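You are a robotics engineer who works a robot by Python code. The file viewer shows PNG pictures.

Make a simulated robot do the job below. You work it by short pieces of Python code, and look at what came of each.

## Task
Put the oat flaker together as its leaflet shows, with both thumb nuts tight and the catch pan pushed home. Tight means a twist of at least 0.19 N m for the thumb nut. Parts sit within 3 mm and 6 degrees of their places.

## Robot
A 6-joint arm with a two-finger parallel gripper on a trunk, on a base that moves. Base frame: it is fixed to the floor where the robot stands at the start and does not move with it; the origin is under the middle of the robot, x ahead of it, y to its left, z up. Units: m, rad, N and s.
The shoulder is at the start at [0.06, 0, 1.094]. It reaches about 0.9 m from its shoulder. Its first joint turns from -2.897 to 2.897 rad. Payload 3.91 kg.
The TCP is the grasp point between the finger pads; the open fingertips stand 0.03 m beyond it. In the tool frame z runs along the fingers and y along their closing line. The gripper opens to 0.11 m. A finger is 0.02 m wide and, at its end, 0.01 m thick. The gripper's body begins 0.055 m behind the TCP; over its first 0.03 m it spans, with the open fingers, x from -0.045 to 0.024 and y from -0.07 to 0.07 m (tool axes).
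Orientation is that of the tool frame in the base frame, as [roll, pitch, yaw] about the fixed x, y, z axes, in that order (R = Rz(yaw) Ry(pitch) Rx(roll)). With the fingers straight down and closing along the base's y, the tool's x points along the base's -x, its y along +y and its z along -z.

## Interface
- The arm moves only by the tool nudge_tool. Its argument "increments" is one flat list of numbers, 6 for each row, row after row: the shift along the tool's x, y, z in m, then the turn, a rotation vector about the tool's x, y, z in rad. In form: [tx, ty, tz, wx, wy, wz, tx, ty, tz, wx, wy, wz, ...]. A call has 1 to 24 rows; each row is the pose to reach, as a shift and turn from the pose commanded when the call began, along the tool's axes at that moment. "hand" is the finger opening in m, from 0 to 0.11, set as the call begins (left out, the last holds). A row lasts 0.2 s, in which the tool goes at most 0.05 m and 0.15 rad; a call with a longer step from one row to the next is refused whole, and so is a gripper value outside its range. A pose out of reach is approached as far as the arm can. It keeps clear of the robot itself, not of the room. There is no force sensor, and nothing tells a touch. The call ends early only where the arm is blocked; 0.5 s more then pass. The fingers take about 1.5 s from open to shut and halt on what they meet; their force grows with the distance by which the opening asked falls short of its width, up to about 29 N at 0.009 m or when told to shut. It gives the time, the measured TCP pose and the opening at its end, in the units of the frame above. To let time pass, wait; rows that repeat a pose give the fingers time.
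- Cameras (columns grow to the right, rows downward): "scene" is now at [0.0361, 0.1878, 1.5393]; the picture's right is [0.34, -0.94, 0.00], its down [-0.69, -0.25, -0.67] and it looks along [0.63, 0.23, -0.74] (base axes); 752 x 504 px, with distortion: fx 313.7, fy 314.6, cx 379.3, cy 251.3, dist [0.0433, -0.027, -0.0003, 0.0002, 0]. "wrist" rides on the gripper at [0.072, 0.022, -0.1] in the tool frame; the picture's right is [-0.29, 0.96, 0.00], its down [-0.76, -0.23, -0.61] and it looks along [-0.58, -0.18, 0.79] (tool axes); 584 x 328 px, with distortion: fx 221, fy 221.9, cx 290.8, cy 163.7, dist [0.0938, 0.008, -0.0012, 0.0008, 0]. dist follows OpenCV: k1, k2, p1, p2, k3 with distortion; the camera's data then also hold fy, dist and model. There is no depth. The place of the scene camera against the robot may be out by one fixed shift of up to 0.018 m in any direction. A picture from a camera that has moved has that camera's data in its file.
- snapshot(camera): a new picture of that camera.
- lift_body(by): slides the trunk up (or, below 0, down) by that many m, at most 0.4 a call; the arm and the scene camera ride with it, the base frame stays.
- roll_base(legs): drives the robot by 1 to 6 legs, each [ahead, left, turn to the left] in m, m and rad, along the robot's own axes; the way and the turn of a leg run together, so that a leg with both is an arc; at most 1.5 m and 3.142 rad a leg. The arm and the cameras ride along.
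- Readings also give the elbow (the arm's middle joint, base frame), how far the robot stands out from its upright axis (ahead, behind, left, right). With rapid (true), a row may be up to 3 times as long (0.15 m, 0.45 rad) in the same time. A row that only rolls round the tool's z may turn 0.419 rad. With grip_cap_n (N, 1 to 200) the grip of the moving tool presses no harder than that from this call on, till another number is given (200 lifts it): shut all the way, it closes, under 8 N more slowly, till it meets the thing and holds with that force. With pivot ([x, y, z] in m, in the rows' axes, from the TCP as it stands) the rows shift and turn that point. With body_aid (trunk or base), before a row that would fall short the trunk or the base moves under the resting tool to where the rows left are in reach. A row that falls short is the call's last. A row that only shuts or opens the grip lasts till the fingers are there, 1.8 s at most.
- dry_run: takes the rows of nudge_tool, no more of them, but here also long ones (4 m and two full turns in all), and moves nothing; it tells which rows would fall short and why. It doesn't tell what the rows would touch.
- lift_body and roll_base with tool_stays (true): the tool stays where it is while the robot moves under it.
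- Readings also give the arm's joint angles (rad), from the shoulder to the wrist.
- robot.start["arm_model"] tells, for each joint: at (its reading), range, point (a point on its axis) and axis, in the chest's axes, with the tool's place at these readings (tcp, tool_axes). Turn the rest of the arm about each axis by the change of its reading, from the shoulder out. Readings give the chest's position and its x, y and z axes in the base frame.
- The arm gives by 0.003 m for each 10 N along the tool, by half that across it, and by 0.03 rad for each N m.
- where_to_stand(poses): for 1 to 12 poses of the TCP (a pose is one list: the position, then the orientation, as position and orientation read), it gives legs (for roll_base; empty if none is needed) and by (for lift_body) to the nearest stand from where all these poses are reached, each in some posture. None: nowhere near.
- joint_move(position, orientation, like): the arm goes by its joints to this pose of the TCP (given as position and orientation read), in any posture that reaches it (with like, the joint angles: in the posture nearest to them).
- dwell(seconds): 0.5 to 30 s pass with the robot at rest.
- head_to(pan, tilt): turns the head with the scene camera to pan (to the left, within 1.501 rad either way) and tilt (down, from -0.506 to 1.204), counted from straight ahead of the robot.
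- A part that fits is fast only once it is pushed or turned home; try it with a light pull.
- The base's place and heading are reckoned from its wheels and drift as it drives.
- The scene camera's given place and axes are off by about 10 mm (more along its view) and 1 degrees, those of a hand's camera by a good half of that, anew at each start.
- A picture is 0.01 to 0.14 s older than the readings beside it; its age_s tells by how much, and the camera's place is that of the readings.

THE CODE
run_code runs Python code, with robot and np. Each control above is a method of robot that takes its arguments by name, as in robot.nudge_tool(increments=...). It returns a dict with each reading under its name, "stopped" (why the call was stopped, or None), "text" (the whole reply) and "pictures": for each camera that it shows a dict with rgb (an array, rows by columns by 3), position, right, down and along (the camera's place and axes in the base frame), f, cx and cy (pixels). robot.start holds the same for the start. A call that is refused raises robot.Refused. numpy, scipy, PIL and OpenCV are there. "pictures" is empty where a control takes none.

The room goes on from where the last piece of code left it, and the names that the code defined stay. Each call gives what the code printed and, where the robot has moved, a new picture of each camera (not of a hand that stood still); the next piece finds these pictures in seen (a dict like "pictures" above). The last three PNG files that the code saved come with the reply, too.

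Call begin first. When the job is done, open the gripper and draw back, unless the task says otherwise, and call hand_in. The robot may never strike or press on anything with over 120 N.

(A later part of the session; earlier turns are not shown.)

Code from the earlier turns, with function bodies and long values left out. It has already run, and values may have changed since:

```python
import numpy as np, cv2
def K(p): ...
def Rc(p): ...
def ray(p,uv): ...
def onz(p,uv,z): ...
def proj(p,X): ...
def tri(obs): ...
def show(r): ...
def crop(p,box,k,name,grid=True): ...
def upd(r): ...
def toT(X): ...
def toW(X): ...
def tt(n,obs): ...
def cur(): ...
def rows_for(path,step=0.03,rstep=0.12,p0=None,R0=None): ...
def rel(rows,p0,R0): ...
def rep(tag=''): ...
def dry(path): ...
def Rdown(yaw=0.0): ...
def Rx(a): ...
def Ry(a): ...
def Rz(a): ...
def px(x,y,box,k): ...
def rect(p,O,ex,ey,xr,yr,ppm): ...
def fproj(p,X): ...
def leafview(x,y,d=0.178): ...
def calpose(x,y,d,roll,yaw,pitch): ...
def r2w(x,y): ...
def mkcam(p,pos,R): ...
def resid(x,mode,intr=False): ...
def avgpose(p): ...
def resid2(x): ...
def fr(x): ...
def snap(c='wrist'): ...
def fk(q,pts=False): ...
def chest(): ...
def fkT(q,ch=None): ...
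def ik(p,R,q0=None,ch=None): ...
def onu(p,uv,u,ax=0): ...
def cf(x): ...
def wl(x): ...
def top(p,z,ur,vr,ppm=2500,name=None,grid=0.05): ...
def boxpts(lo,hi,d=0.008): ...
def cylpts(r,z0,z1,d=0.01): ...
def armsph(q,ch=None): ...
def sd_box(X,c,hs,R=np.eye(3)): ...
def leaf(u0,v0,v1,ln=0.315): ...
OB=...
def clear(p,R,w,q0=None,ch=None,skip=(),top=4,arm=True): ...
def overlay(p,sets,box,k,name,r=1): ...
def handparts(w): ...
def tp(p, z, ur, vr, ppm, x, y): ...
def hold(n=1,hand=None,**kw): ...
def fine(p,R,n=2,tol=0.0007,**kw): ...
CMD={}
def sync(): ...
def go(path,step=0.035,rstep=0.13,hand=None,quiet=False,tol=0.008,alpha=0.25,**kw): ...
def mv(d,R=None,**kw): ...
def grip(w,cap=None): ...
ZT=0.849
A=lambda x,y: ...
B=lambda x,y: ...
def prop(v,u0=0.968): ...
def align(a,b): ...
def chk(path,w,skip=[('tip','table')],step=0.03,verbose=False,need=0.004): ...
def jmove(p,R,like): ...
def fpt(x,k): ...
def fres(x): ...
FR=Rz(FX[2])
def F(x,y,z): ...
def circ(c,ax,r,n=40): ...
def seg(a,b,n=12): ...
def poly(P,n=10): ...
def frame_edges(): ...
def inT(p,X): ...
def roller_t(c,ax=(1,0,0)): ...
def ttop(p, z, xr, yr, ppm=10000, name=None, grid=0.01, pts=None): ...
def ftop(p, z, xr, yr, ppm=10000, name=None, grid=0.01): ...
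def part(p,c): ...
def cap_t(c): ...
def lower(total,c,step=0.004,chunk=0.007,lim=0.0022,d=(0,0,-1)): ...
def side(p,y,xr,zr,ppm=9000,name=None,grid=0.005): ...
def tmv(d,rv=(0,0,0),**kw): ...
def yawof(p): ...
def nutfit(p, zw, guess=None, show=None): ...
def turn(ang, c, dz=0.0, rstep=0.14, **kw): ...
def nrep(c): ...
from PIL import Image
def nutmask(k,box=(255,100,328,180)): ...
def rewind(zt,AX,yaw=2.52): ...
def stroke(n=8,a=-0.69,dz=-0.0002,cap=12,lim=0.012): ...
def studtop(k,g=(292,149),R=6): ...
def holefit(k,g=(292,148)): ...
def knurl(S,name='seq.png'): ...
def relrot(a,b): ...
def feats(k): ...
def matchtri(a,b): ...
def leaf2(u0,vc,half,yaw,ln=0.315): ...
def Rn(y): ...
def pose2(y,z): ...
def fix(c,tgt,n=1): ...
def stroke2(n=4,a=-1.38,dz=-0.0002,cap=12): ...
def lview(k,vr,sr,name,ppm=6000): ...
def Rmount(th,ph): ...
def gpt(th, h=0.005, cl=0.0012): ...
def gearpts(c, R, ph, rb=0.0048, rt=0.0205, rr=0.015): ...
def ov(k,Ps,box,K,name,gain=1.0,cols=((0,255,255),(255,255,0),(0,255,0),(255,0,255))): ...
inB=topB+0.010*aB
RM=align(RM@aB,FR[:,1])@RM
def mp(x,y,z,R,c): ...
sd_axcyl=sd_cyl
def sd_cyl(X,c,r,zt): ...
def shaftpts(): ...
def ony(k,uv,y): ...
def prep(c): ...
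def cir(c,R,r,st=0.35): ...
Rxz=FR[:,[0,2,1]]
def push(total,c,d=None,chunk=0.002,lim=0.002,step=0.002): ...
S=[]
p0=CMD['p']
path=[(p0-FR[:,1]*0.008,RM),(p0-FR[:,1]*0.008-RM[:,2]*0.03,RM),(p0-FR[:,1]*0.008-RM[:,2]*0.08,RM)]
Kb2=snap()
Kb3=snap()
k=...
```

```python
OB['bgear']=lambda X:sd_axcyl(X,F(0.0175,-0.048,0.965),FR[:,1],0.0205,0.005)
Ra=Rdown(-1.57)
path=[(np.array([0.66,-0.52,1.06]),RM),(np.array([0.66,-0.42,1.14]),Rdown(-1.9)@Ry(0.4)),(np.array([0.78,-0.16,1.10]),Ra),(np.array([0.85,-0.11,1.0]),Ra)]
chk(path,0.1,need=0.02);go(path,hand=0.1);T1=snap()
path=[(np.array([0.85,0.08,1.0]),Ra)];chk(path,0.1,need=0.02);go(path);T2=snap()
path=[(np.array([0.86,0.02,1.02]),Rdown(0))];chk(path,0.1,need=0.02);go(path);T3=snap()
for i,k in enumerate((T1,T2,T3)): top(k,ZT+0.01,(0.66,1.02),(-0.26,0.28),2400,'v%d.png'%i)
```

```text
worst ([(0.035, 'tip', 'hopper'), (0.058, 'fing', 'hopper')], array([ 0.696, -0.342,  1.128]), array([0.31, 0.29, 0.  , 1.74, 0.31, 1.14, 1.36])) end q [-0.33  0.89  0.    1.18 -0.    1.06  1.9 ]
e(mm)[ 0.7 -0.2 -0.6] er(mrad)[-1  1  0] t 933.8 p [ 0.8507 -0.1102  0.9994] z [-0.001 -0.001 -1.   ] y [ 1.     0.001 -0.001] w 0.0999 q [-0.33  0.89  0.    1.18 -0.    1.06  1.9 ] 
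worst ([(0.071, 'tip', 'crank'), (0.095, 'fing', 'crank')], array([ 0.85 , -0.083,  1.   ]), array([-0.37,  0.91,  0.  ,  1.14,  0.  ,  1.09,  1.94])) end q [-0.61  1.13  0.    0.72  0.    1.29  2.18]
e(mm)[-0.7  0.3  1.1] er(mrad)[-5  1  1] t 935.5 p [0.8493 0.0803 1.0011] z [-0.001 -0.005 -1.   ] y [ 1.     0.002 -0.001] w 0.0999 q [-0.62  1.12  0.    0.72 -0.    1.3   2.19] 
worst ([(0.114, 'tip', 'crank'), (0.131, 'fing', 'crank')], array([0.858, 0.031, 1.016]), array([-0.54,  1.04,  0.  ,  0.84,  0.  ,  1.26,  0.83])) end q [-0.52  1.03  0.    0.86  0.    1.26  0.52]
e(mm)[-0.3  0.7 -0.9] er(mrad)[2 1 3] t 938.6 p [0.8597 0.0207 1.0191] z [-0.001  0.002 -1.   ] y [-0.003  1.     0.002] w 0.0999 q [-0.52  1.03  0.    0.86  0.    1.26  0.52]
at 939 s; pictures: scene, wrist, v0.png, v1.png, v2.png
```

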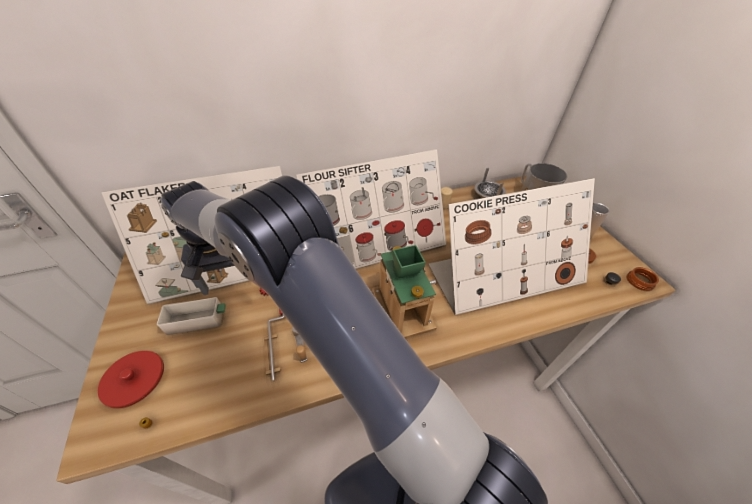

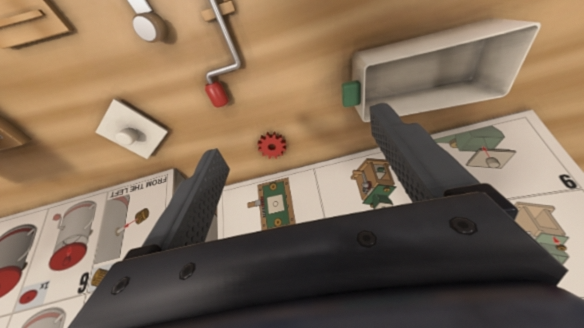

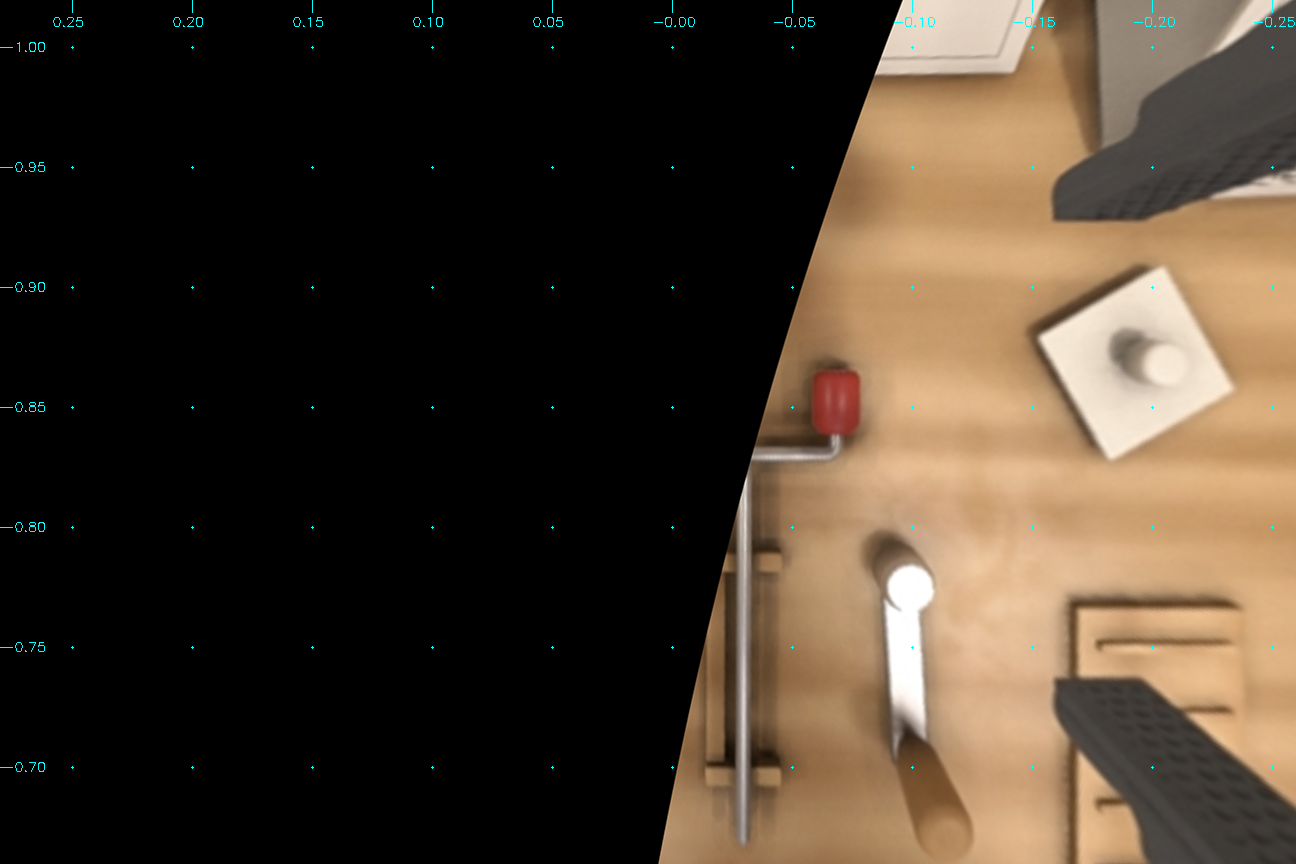

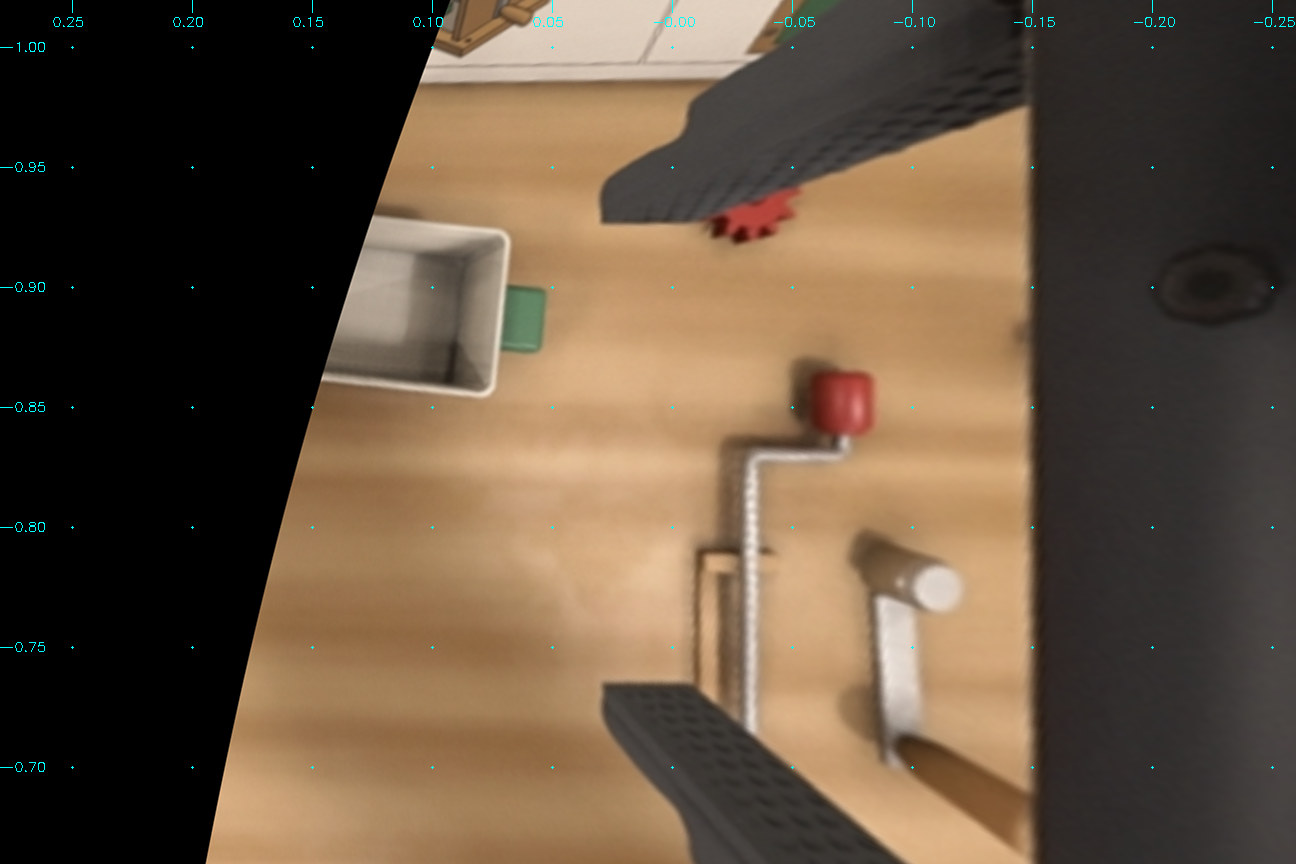

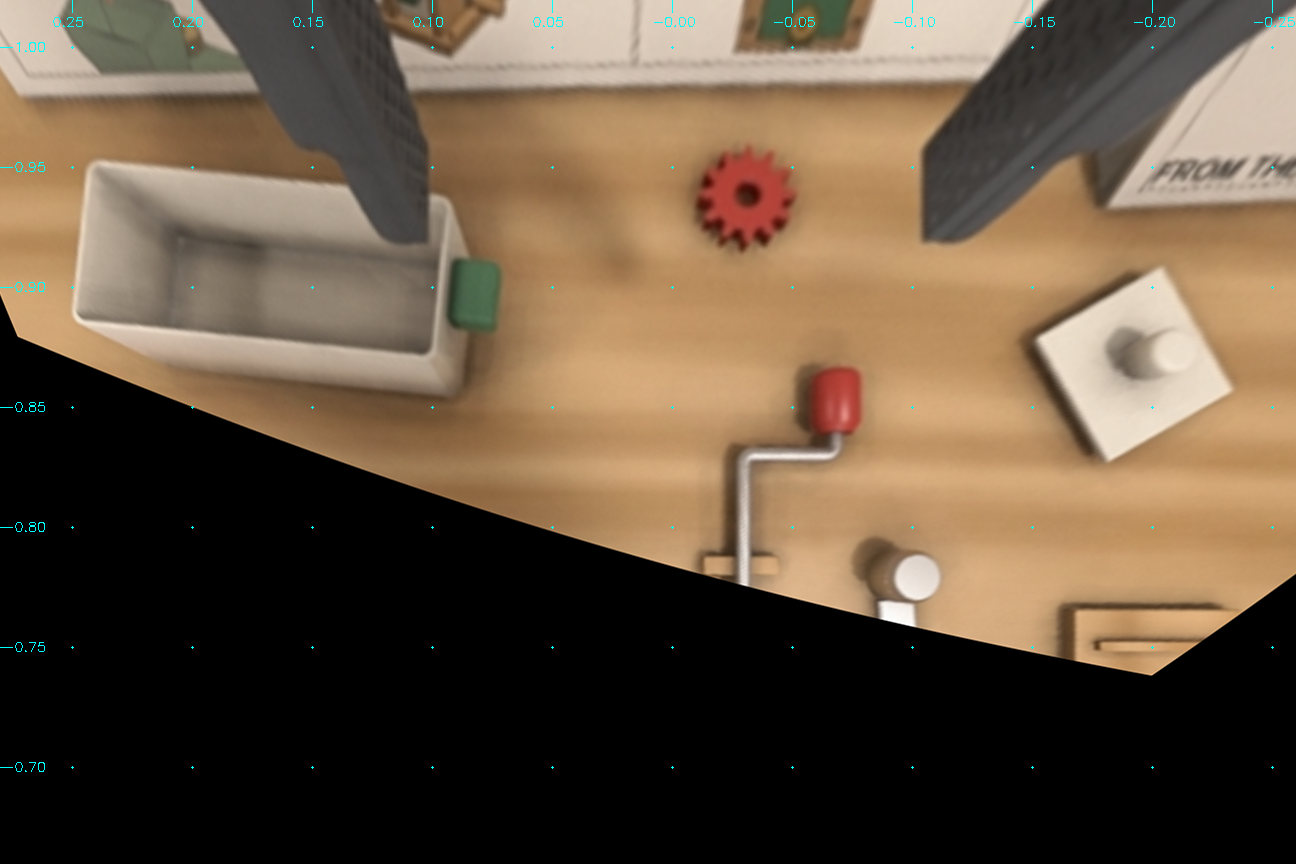

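```python
OB['lid']=lambda X:np.minimum(sd_box(X,np.array([0.868,-0.193,0.854]),np.array([0.03,0.03,0.006]),Rz(0.52)),sd_cyl(X,(0.868,-0.193),0.011,0.880))
OB['rknob']=lambda X:np.minimum(sd_box(X,np.array([0.852,-0.067,0.862]),np.array([0.014,0.011,0.013]),np.eye(3)),sd_box(X,np.array([0.75,-0.03,0.858]),np.array([0.085,0.016,0.012]),np.eye(3)))
OB['pan']=lambda X:sd_box(X,np.array([0.89,0.145,0.875]),np.array([0.032,0.075,0.027]),Rz(-0.1))
RG=np.array([0.9395,-0.0322,0.855])
for th in (0.8,0.85,0.9):
  for ps_ in (-105,-135,-165,165,135):
    R=Rdown(np.radians(ps_-0.7))@Ry(th);p=RG-R@gpt(th)
    print(th,ps_,clear(p,R,0.052,skip=[('tip','table'),('fing','table')],top=3,q0=np.array([-0.2,1.2,0,0.9,0.8 if ps_<0 else -0.8,1,np.clip(0.3-np.radians(ps_),-2.8,2.8)])))
```

```text
0.8 -105 ([(0.014, 'tip', 'oat'), (0.015, 'body', 'sifter'), (0.021, 'body', 'rknob')], array([-0.17,  1.29,  0.  ,  1.02,  1.13,  0.8 ,  1.19]), np.float64(0.0))
0.8 -135 ([(0.01, 'body', 'rknob'), (0.021, 'tip', 'oat'), (0.03, 'body', 'crank')], array([-0.28,  1.19,  0.  ,  1.29,  1.78,  0.36,  0.99]), np.float64(0.0))
0.8 -165 ([(0.01, 'body', 'rknob'), (0.032, 'tip', 'oat'), (0.036, 'body', 'table')], array([-0.44,  1.17,  0.  ,  1.34,  0.69, -0.21,  2.6 ]), np.float64(0.0))
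0.8 165 ([(0.01, 'body', 'rknob'), (0.022, 'body', 'pan'), (0.027, 'fing', 'rknob')], array([-0.58,  1.24,  0.  ,  1.17, -1.35,  0.59, -1.16]), np.float64(0.0))
0.8 135 ([(-0.002, 'body', 'pan'), (0.016, 'body', 'rknob'), (0.02, 'tip', 'oat')], array([-0.64,  1.39,  0.  ,  0.77, -0.94,  1.08, -1.19]), np.float64(0.0))
0.85 -105 ([(0.012, 'body', 'sifter'), (0.014, 'tip', 'oat'), (0.02, 'body', 'rknob')], array([-0.16,  1.31,  0.  ,  1.03,  1.21,  0.82,  1.12]), np.float64(0.0))
0.85 -135 ([(0.005, 'body', 'rknob'), (0.021, 'tip', 'oat'), (0.023, 'body', 'crank')], array([-0.27,  1.2 ,  0.  ,  1.31,  1.95,  0.4 ,  0.82]), np.float64(0.0))
0.85 -165 ([(0.005, 'body', 'rknob'), (0.031, 'body', 'table'), (0.032, 'body', 'crank')], array([-0.44,  1.18,  0.  ,  1.37,  0.54, -0.29,  2.75]), np.float64(0.0))
0.85 165 ([(0.005, 'body', 'rknob'), (0.021, 'body', 'pan'), (0.024, 'fing', 'rknob')], array([-0.59,  1.25,  0.  ,  1.18, -1.46,  0.61, -1.05]), np.float64(0.0))
0.85 135 ([(-0.007, 'body', 'pan'), (0.012, 'body', 'rknob'), (0.021, 'tip', 'oat')], array([-0.65,  1.41,  0.  ,  0.77, -0.99,  1.1 , -1.15]), np.float64(0.0))
0.9 -105 ([(0.008, 'body', 'sifter'), (0.014, 'tip', 'oat'), (0.019, 'body', 'rknob')], array([-0.14,  1.32,  0.  ,  1.03,  1.28,  0.85,  1.05]), np.float64(0.0))
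0.9 -135 ([(0.001, 'body', 'rknob'), (0.017, 'body', 'crank'), (0.022, 'tip', 'oat')], array([-0.26,  1.21,  0.  ,  1.33,  2.08,  0.46,  0.68]), np.float64(0.0))
0.9 -165 ([(0.001, 'body', 'rknob'), (0.026, 'body', 'crank'), (0.027, 'body', 'table')], array([-0.45,  1.19,  0.  ,  1.39,  0.44, -0.36,  2.85]), np.float64(0.0))
0.9 165 ([(0.001, 'body', 'rknob'), (0.02, 'fing', 'rknob'), (0.021, 'body', 'pan')], array([-0.6 ,  1.26,  0.  ,  1.19, -1.56,  0.65, -0.95]), np.float64(0.0))
0.9 135 ([(-0.008, 'body', 'pan'), (0.008, 'body', 'rknob'), (0.014, 'wrist', 'pan')], array([-0.67,  1.43,  0.  ,  0.76, -1.04,  1.13, -1.11]), np.float64(0.0))
at 939 s; pictures: none, as the robot has not moved
```

```python
thR=0.8;gR=gpt(thR);RR=Rdown(np.radians(-105.7))@Ry(thR);pR=RG-RR@gR
path=[(np.array([0.88,-0.03,1.02]),Rdown(-1.8)),(pR+[-0.02,0,0.09],RR),(pR+[0,0,0.025],RR)]
chk(path,0.052,need=0.012);go(path,hand=0.052);k=snap();R1=k
uv=fproj(k,RG)[0];b=(int(uv[0])-45,int(uv[1])-42,int(uv[0])+45,int(uv[1])+40)
ov(k,[gearpts(RG+[0,0,0.005],np.eye(3),np.radians(-0.7),rb=0.0058)],b,10,'a.png')
```

```text
worst ([(0.025, 'body', 'sifter'), (0.026, 'tip', 'oat')], array([ 0.936, -0.046,  0.904]), array([-0.17,  1.24,  0.  ,  1.04,  1.11,  0.81,  1.23])) end q [-0.17  1.24  0.    1.04  1.11  0.81  1.23]
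e(mm)[ 0.5 -1.3  1.1] er(mrad)[ 1 -4  2] t 943.6 p [ 0.9362 -0.0468  0.9047] z [ 0.196  0.692 -0.695] y [ 0.963 -0.268  0.004] w 0.0521 q [-0.17  1.24  0.    1.04  1.11  0.81  1.22]
at 944 s; pictures: scene, wrist, a.png
```

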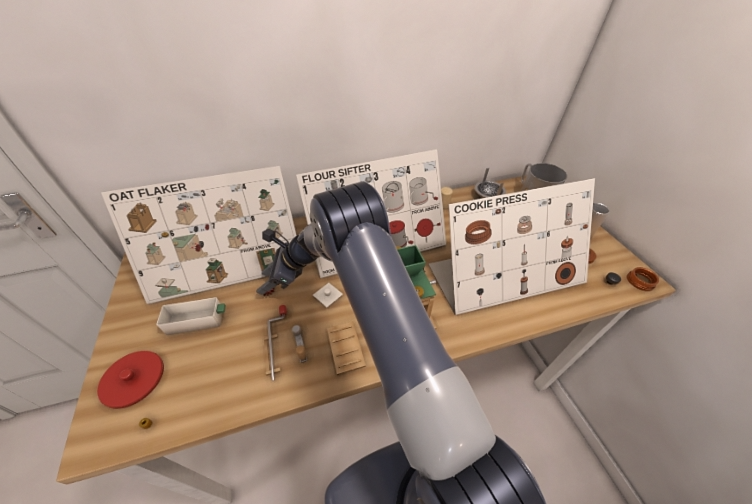

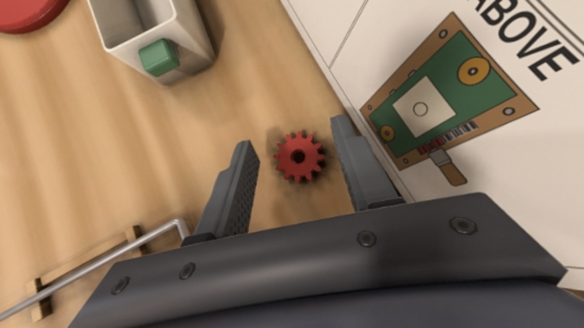

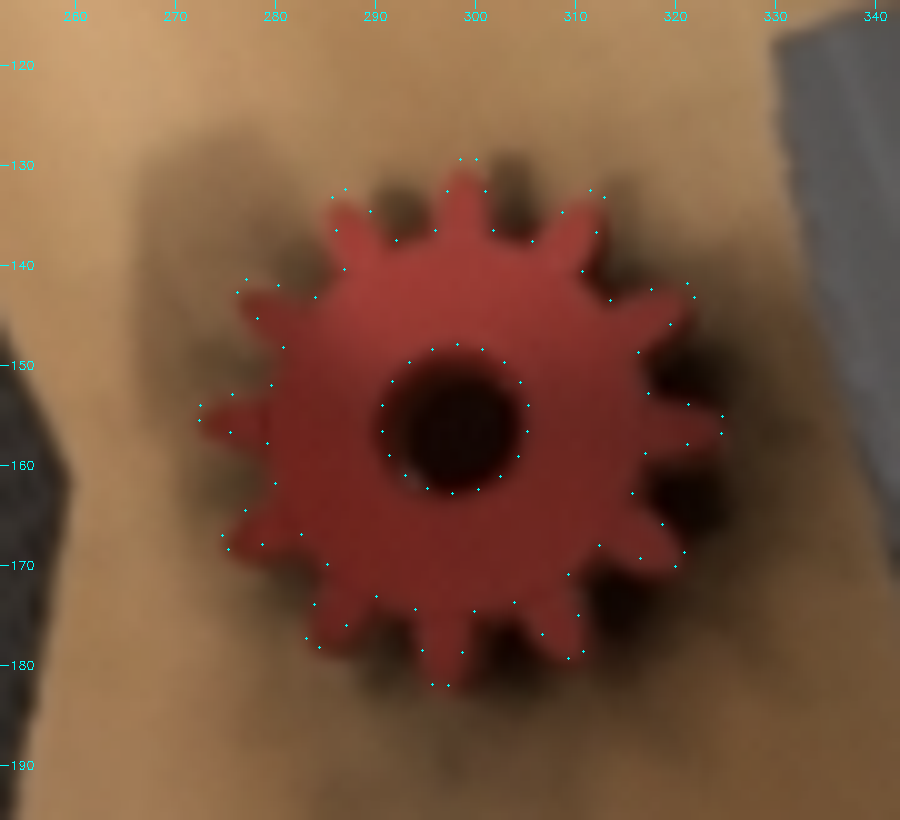

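```python
RG=onz(k,(297.8,156.2),0.860)-[0,0,0.005];print(RG)
d=fix(gR,RG+[0,0,0.012]);mv(d,step=0.007,quiet=True);d=fix(gR,RG+[0,0,0.005]);mv(d,step=0.005,quiet=True)
ls=[]
for i in range(7):
    k=snap();lg=(k['tp']-CMD['p']);e=inT(k,gR)-RG;print((e*1000).round(1),'lag',(lg*1000).round(1));ls.append(lg[2])
    if i>1 and lg[2]-np.mean(ls[:-1])>0.0013 and e[2]<0.002:break
    if e[2]<-0.0025:break
    mv([0,0,-0.0016],quiet=True)
ov(k,[gearpts(RG+[0,0,0.005],np.eye(3),np.radians(-0.7),rb=0.0058)],(235,100,355,200),8,'a.png')
```

```text
[ 0.9391 -0.0327  0.855 ]
[-0.1 -0.8  4.9] lag [ 0.  -1.7  0. ]
[ 0.4 -0.7  2.9] lag [ 0.5 -1.5 -0.3]
[0.2 0.1 1.5] lag [ 0.3 -0.9 -0.2]
[ 0.7 -1.2  0.7] lag [ 0.8 -2.1  0.7]
[ 1.  -0.8  0.4] lag [ 1.1 -1.7  1.9]
at 947 s; pictures: scene, wrist, a.png
```

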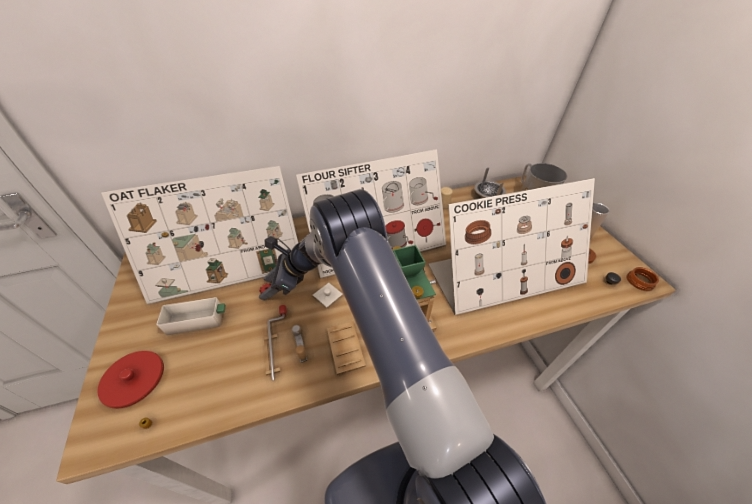

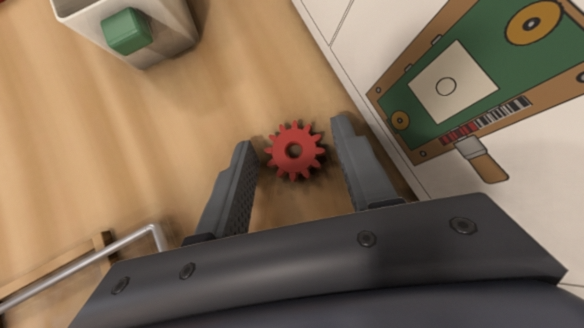

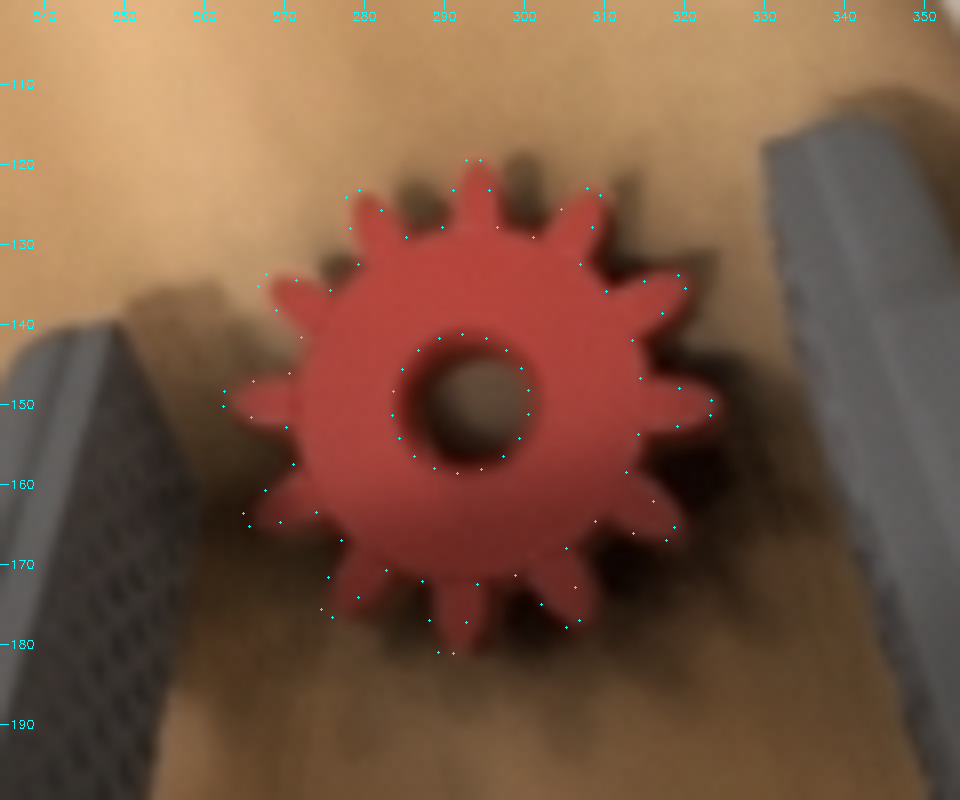

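```python
mv([0,0.0003,0.0016],quiet=True);grip(0.0,cap=200);k=snap();R2_=k;print(((inT(k,gR)-RG)*1000).round(1))
topR=k['tR'].T@(RG+[0,0,0.005]-k['tp']);aR=k['tR'].T@[0,0,-1.];GRr=k['tR'].T@Rz(np.radians(-0.7));print(topR,aR)
mv([0,0,0.03],step=0.01);k=snap();R3_=k;print(fproj(k,inT(k,topR)))
ov(k,[gearpts(inT(k,topR),k['tR']@GRr,0,rb=0.0058)],(250,110,340,190),11,'b.png')
```

```text
grip 0.0389 None
[ 0.  -0.3  1.2]
[-0.0043 -0.0001  0.0239] [-0.716  -0.002   0.6981]
e(mm)[-1.3 -1.9  1.3] er(mrad)[-2  1  2] t 950.1 p [ 0.934  -0.0467  0.9099] z [ 0.192  0.69  -0.698] y [ 0.963 -0.268  0.   ] w 0.0389 q [-0.17  1.22  0.    1.06  1.1   0.81  1.24] 
[[293.8015 150.0234]]
at 950 s; pictures: scene, wrist, b.png
```

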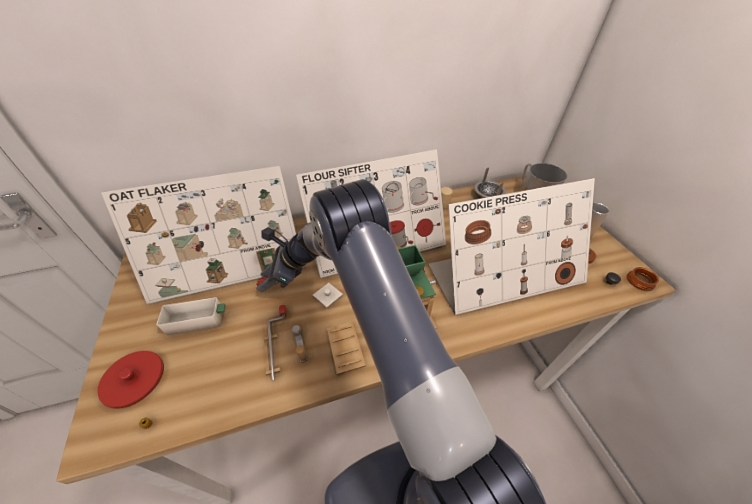

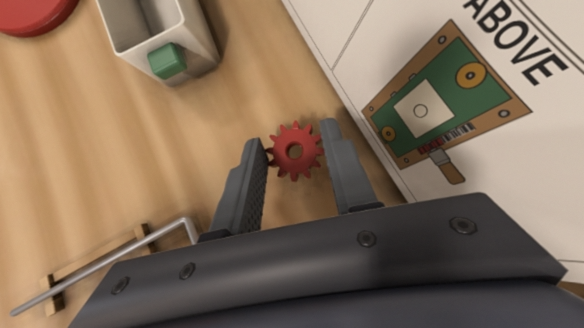

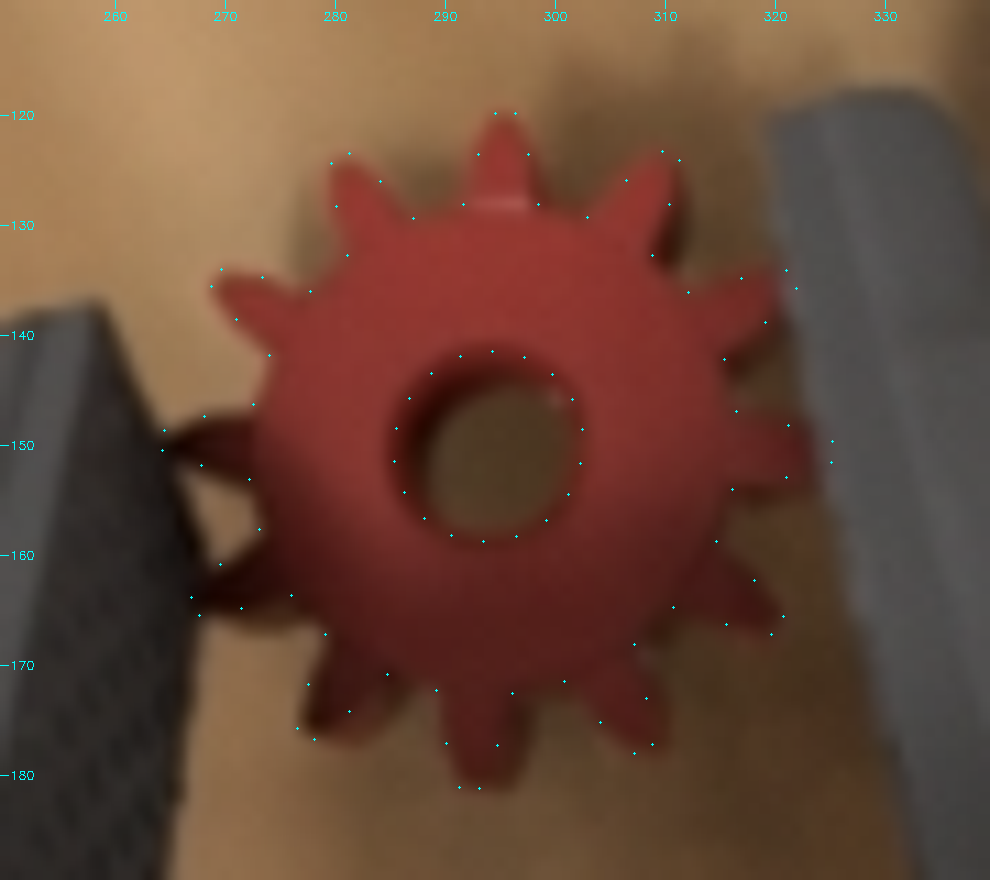

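```python
inR=topR+0.010*aR
RM2=Rmount(thR,-0.01);RM2=align(RM2@aR,FR[:,1])@RM2
print('tooth angle',np.degrees(np.arctan2((FR.T@RM2@GRr)[2,0],(FR.T@RM2@GRr)[0,0]))%30)
wp=[mp(-0.075,-0.09,0.975,RM2,inR),mp(-0.05,-0.085,0.965,RM2,inR)]
path=[(CMD['p']+[-0.05,0,0.08],RR),(np.array([0.76,-0.16,1.12]),Rdown(-1.9)@Ry(0.6)),(np.array([0.68,-0.42,1.14]),Rdown(-1.9)@Ry(0.6)),(np.array([0.66,-0.52,1.06]),RM2)]+wp
chk(path,0.039,need=0.012)
for y in (-0.08,-0.06,-0.043):print(clear(*mp(-0.018,y,0.965,RM2,inR),0.039,top=4,q0=np.array([.9,1.2,0,1.6,1.5,1.6,1.9])))
go(path[:-1]);N0=snap();go(path[-1],step=0.012,alpha=0);N1=snap()
for i,k in enumerate((N0,N1)):
    uv=fproj(k,F(0.0,-0.055,0.9655))[0].astype(int);ov(k,[gearpts(F(0.0175,-0.053,0.965),Rxz,np.radians(-1)),cir(F(-0.018,-0.071,0.965),Rxz,0.0048)],(uv[0]-45,uv[1]-45,uv[0]+45,uv[1]+35),12,'v%d.png'%i,gain=1.5)
```

```text
tooth angle 15.499053336164948
worst ([(0.033, 'fing', 'cookie'), (0.033, 'tip', 'cookie')], array([ 0.703, -0.494,  0.965]), array([1.01, 1.24, 0.  , 1.57, 1.38, 1.65, 1.89])) end q [1.01 1.24 0.   1.57 1.38 1.65 1.89]
([(0.013, 'fing', 'cookie'), (0.017, 'cam', 'cookie'), (0.017, 'tip', 'dshaft'), (0.018, 'tip', 'cookie')], array([0.94, 1.25, 0.  , 1.52, 1.44, 1.63, 1.93]), np.float64(0.0))
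([(0.014, 'tip', 'dshaft'), (0.016, 'cam', 'cookie'), (0.019, 'tip', 'frame'), (0.02, 'body', 'cookie')], array([0.91, 1.23, 0.  , 1.58, 1.47, 1.61, 1.89]), np.float64(0.0))
([(0.002, 'tip', 'frame'), (0.011, 'tip', 'bgear'), (0.014, 'tip', 'dshaft'), (0.015, 'fing', 'dshaft')], array([0.89, 1.23, 0.  , 1.62, 1.49, 1.6 , 1.85]), np.float64(0.0))
e(mm)[-0.2 -1.5 -1.5] er(mrad)[ 1 -2 -5] t 959.2 p [ 0.6778 -0.5007  0.9733] z [0.723 0.691 0.008] y [ 0.012 -0.001 -1.   ] w 0.0389 q [1.07 1.2  0.   1.62 1.32 1.66 1.87] 
e(mm)[0.3 0.3 0.4] er(mrad)[ 1 -2 -4] t 960.2 p [ 0.7033 -0.494   0.9652] z [0.722 0.692 0.008] y [ 0.012 -0.001 -1.   ] w 0.0389 q [1.01 1.23 0.   1.58 1.38 1.64 1.88]
at 960 s; pictures: scene, wrist, v0.png, v1.png
```

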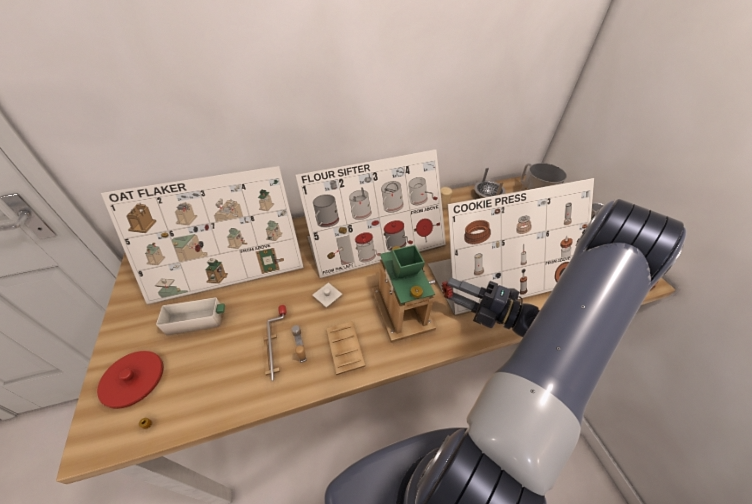

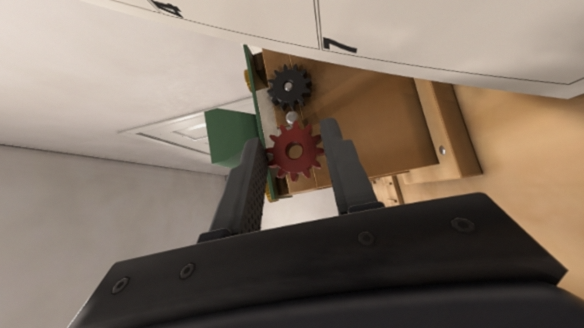

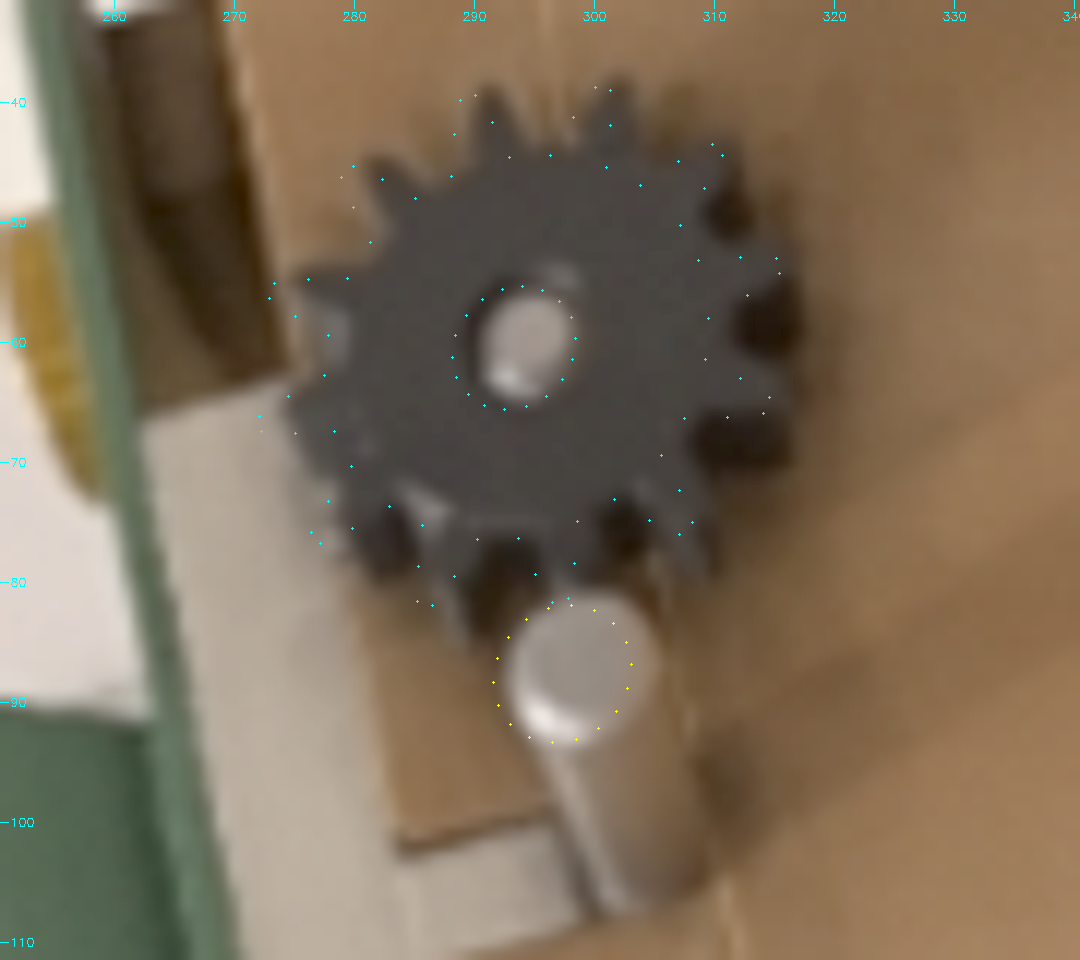

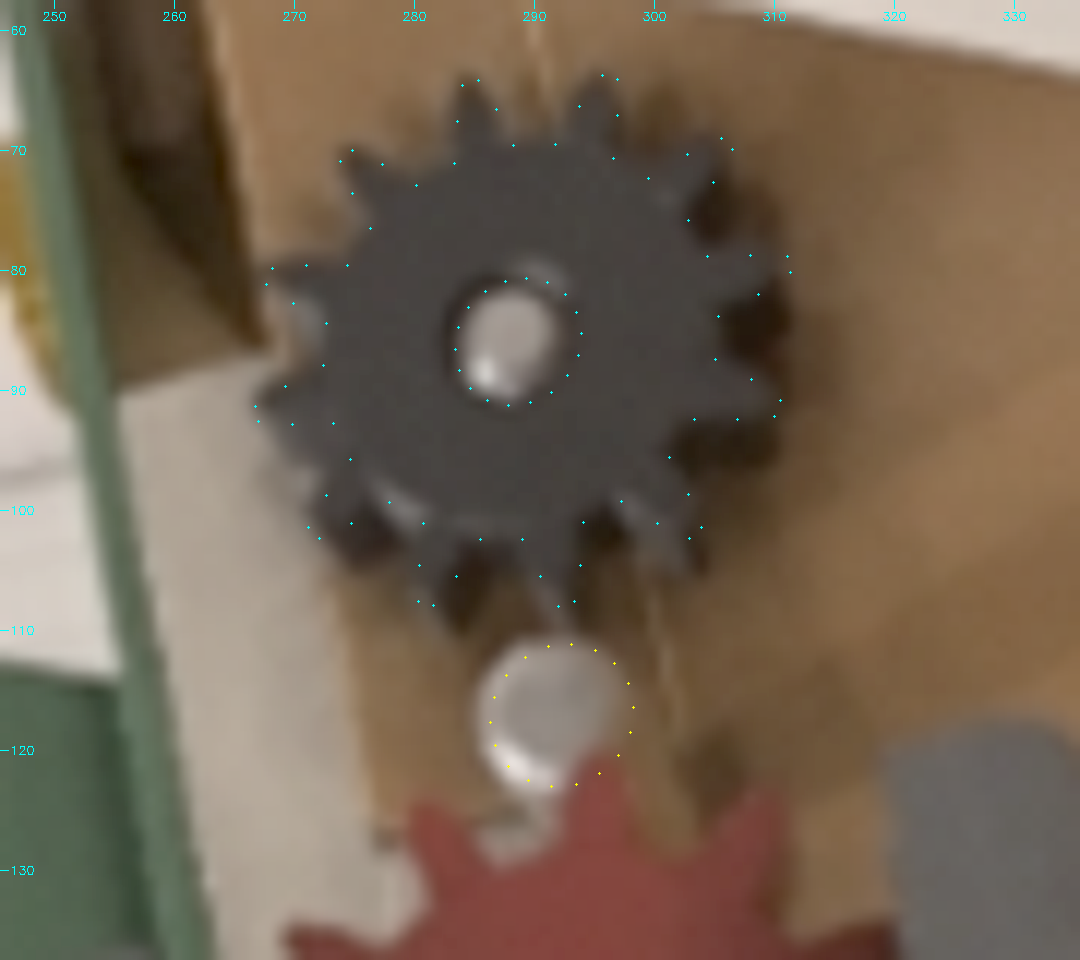

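```python
for k,uv in ((N0,(298.6,86.6)),(N1,(291.3,116.6)),(Kb2,(311.0,163.3)),(Kb3,(308.0,125.3))): print((ony(k,uv,-0.0712)*1000).round(1))
go(mp(-0.018,-0.081,0.965,RM2,inR),step=0.01,alpha=0,quiet=True)
d=fix(inR,F(-0.018,-0.078,0.965));mv(d,quiet=True,step=0.005);k=prep(inR)
d=fix(inR,F(-0.018,-0.075,0.965));mv(d*[0.7,1,0.7],quiet=True,step=0.005);k=prep(inR)
ov(k,[cir(F(-0.018,-0.0712,0.965),Rxz,0.005),cir(inT(k,inR),Rxz,0.0058),cir(inT(k,topR),Rxz,0.0058)],(275,130,315,170),20,'a.png',gain=1.5)
```

```text
[-17.6 -71.2 963.8]
[-17.5 -71.2 965.7]
[-18.6 -71.2 965. ]
[-17.3 -71.2 964.4]
part [-18.6 -78.7 965. ] lag [-1.1 -0.1 -0.2] er [ 0.8 -0.7 -5.3] w 0.0389
part [-17.3 -74.9 964.6] lag [-0.2  0.1 -0.6] er [ 0.3 -1.5 -5.5] w 0.0389
at 962 s; pictures: scene, wrist, a.png
```

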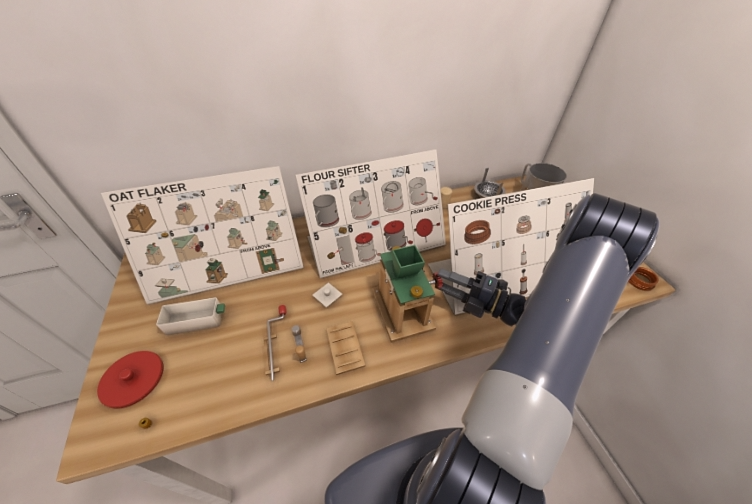

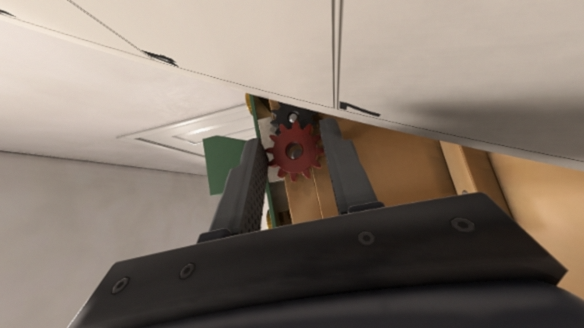

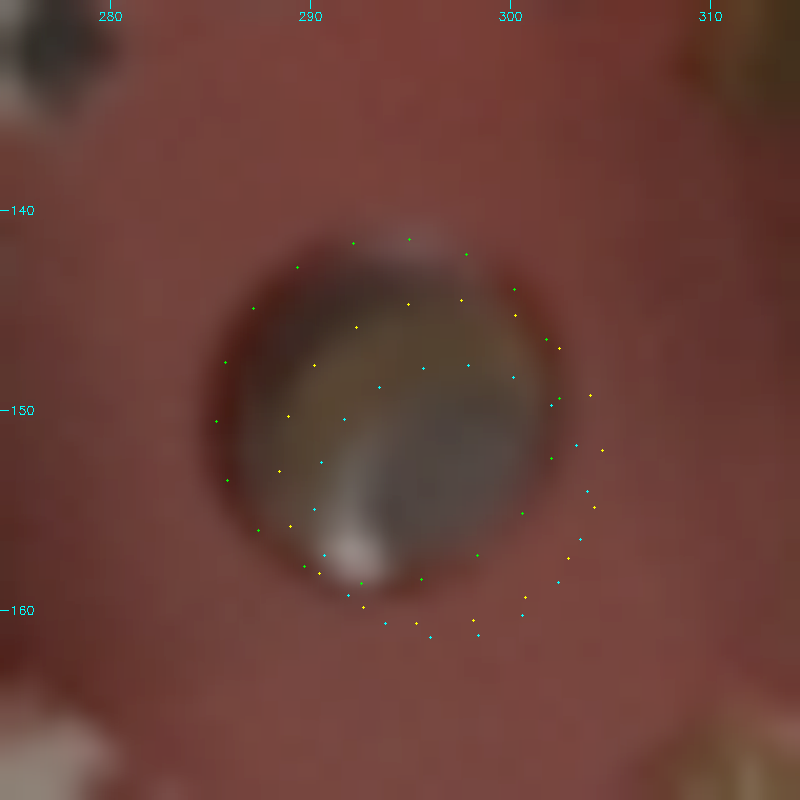

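```python
mv([-0.0006,0,0],quiet=True)
S=push(0.019,inR,chunk=0.0024,lim=0.0028);k=S[-1]
ov(k,[gearpts(F(0.0175,-0.053,0.965),Rxz,np.radians(-1)),gearpts(inT(k,inR),k['tR']@GRr,0,rb=0.0058)],(255,90,335,185),11,'a.png',gain=1.8)
```

```text
part [-18.2 -71.5 964.2] lag [-0.5  1.  -0.9] er [-0.5 -1.2 -4.6] w 0.0389
part [-18.1 -71.2 964.7] lag [-0.4 -1.1 -0.5] er [ 0.4 -1.3 -5.2] w 0.0389
part [-18.4 -68.1 964.7] lag [-0.7 -0.3 -0.4] er [-1.9  0.9 -5.3] w 0.0389
part [-17.6 -65.8 964.7] lag [ 0.1 -0.4 -0.4] er [-0.3 -0.6 -3.8] w 0.0389
part [-18.3 -63.6 964.4] lag [-0.6 -0.7 -0.7] er [ 0.4  0.7 -4.8] w 0.0389
part [-18.3 -61.  964.6] lag [-0.6 -0.5 -0.6] er [ 1.2 -0.1 -3.4] w 0.0389
part [-18.6 -58.2 965.3] lag [-0.8 -0.1  0.1] er [ 0.8  0.7 -1.9] w 0.0389
part [-17.8 -55.8 964.9] lag [-0.   0.2 -0.2] er [-2.  -1.5 -3.4] w 0.0389
at 969 s; pictures: scene, wrist, a.png
```

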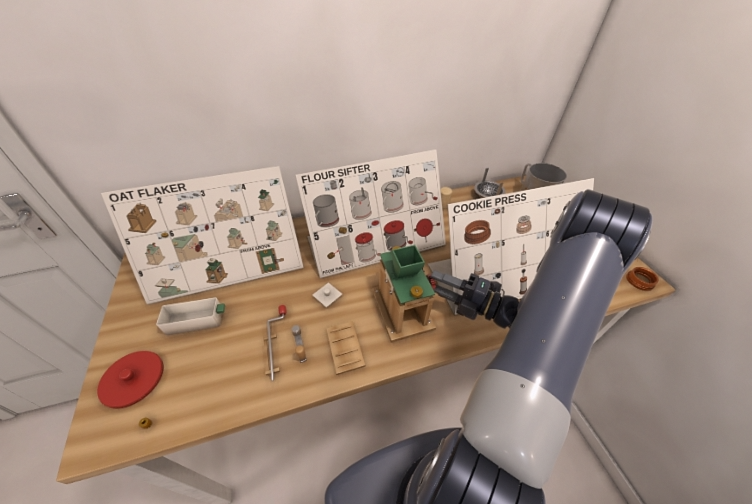

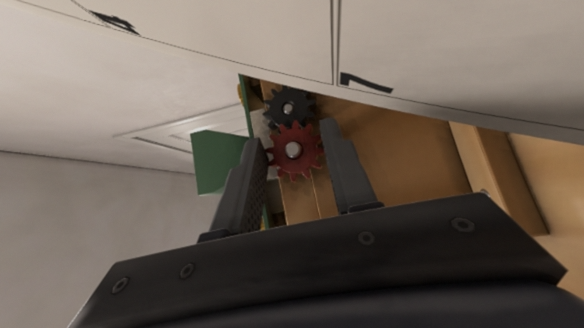

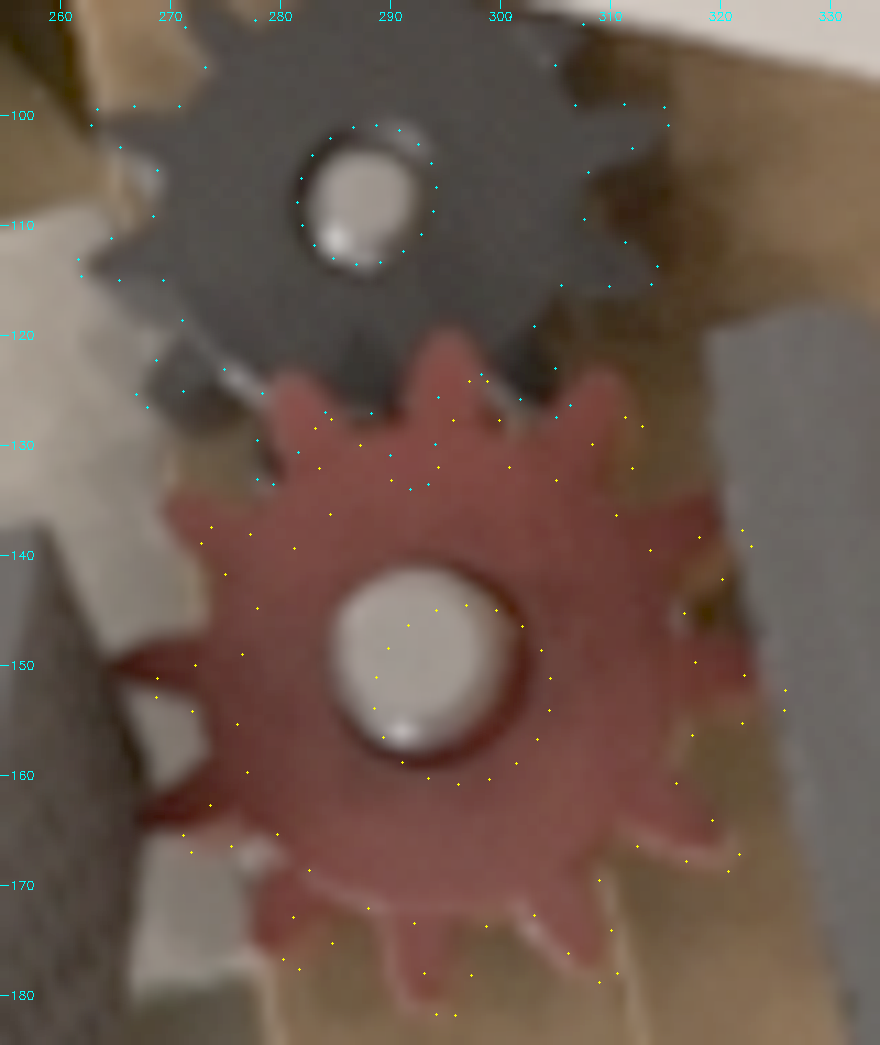

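```python
S=push(0.018,inR,chunk=0.002,lim=0.0035);k=S[-1]
ov(k,[],(255,85,335,185),11,'a.png',gain=1.8)
```

```text
part [-18.1 -54.1 965.3] lag [-0.4 -0.2  0.2] er [-2.  -1.6 -5.2] w 0.0389
part [-18.6 -52.2 965.2] lag [-0.8 -0.2  0.1] er [-1.1 -0.8 -3.6] w 0.0389
part [-18.6 -50.5 964.6] lag [-0.9 -0.5 -0.6] er [-1.9 -0.9 -5.9] w 0.0389
part [-17.2 -48.4 964.9] lag [ 0.5 -0.4 -0.2] er [-1.8 -0.7 -5.4] w 0.0389
part [-18.  -46.3 965.3] lag [-0.3 -0.3  0.1] er [ 0.4 -0.8 -4.9] w 0.0389
part [-17.6 -45.6 965.1] lag [ 0.2 -1.6 -0.1] er [-2.8 -0.5 -4.3] w 0.0389
part [-17.8 -42.  964.7] lag [-0.  -0.1 -0.5] er [-1.  -1.1 -4.1] w 0.0389
part [-18.1 -41.3 964.6] lag [-0.3 -1.3 -0.5] er [-2.9 -0.8 -5.1] w 0.0389
part [-18.1 -41.3 964.6] lag [-0.4 -3.3 -0.5] er [-3.  -0.9 -5.5] w 0.0389
at 973 s; pictures: scene, wrist, a.png
```

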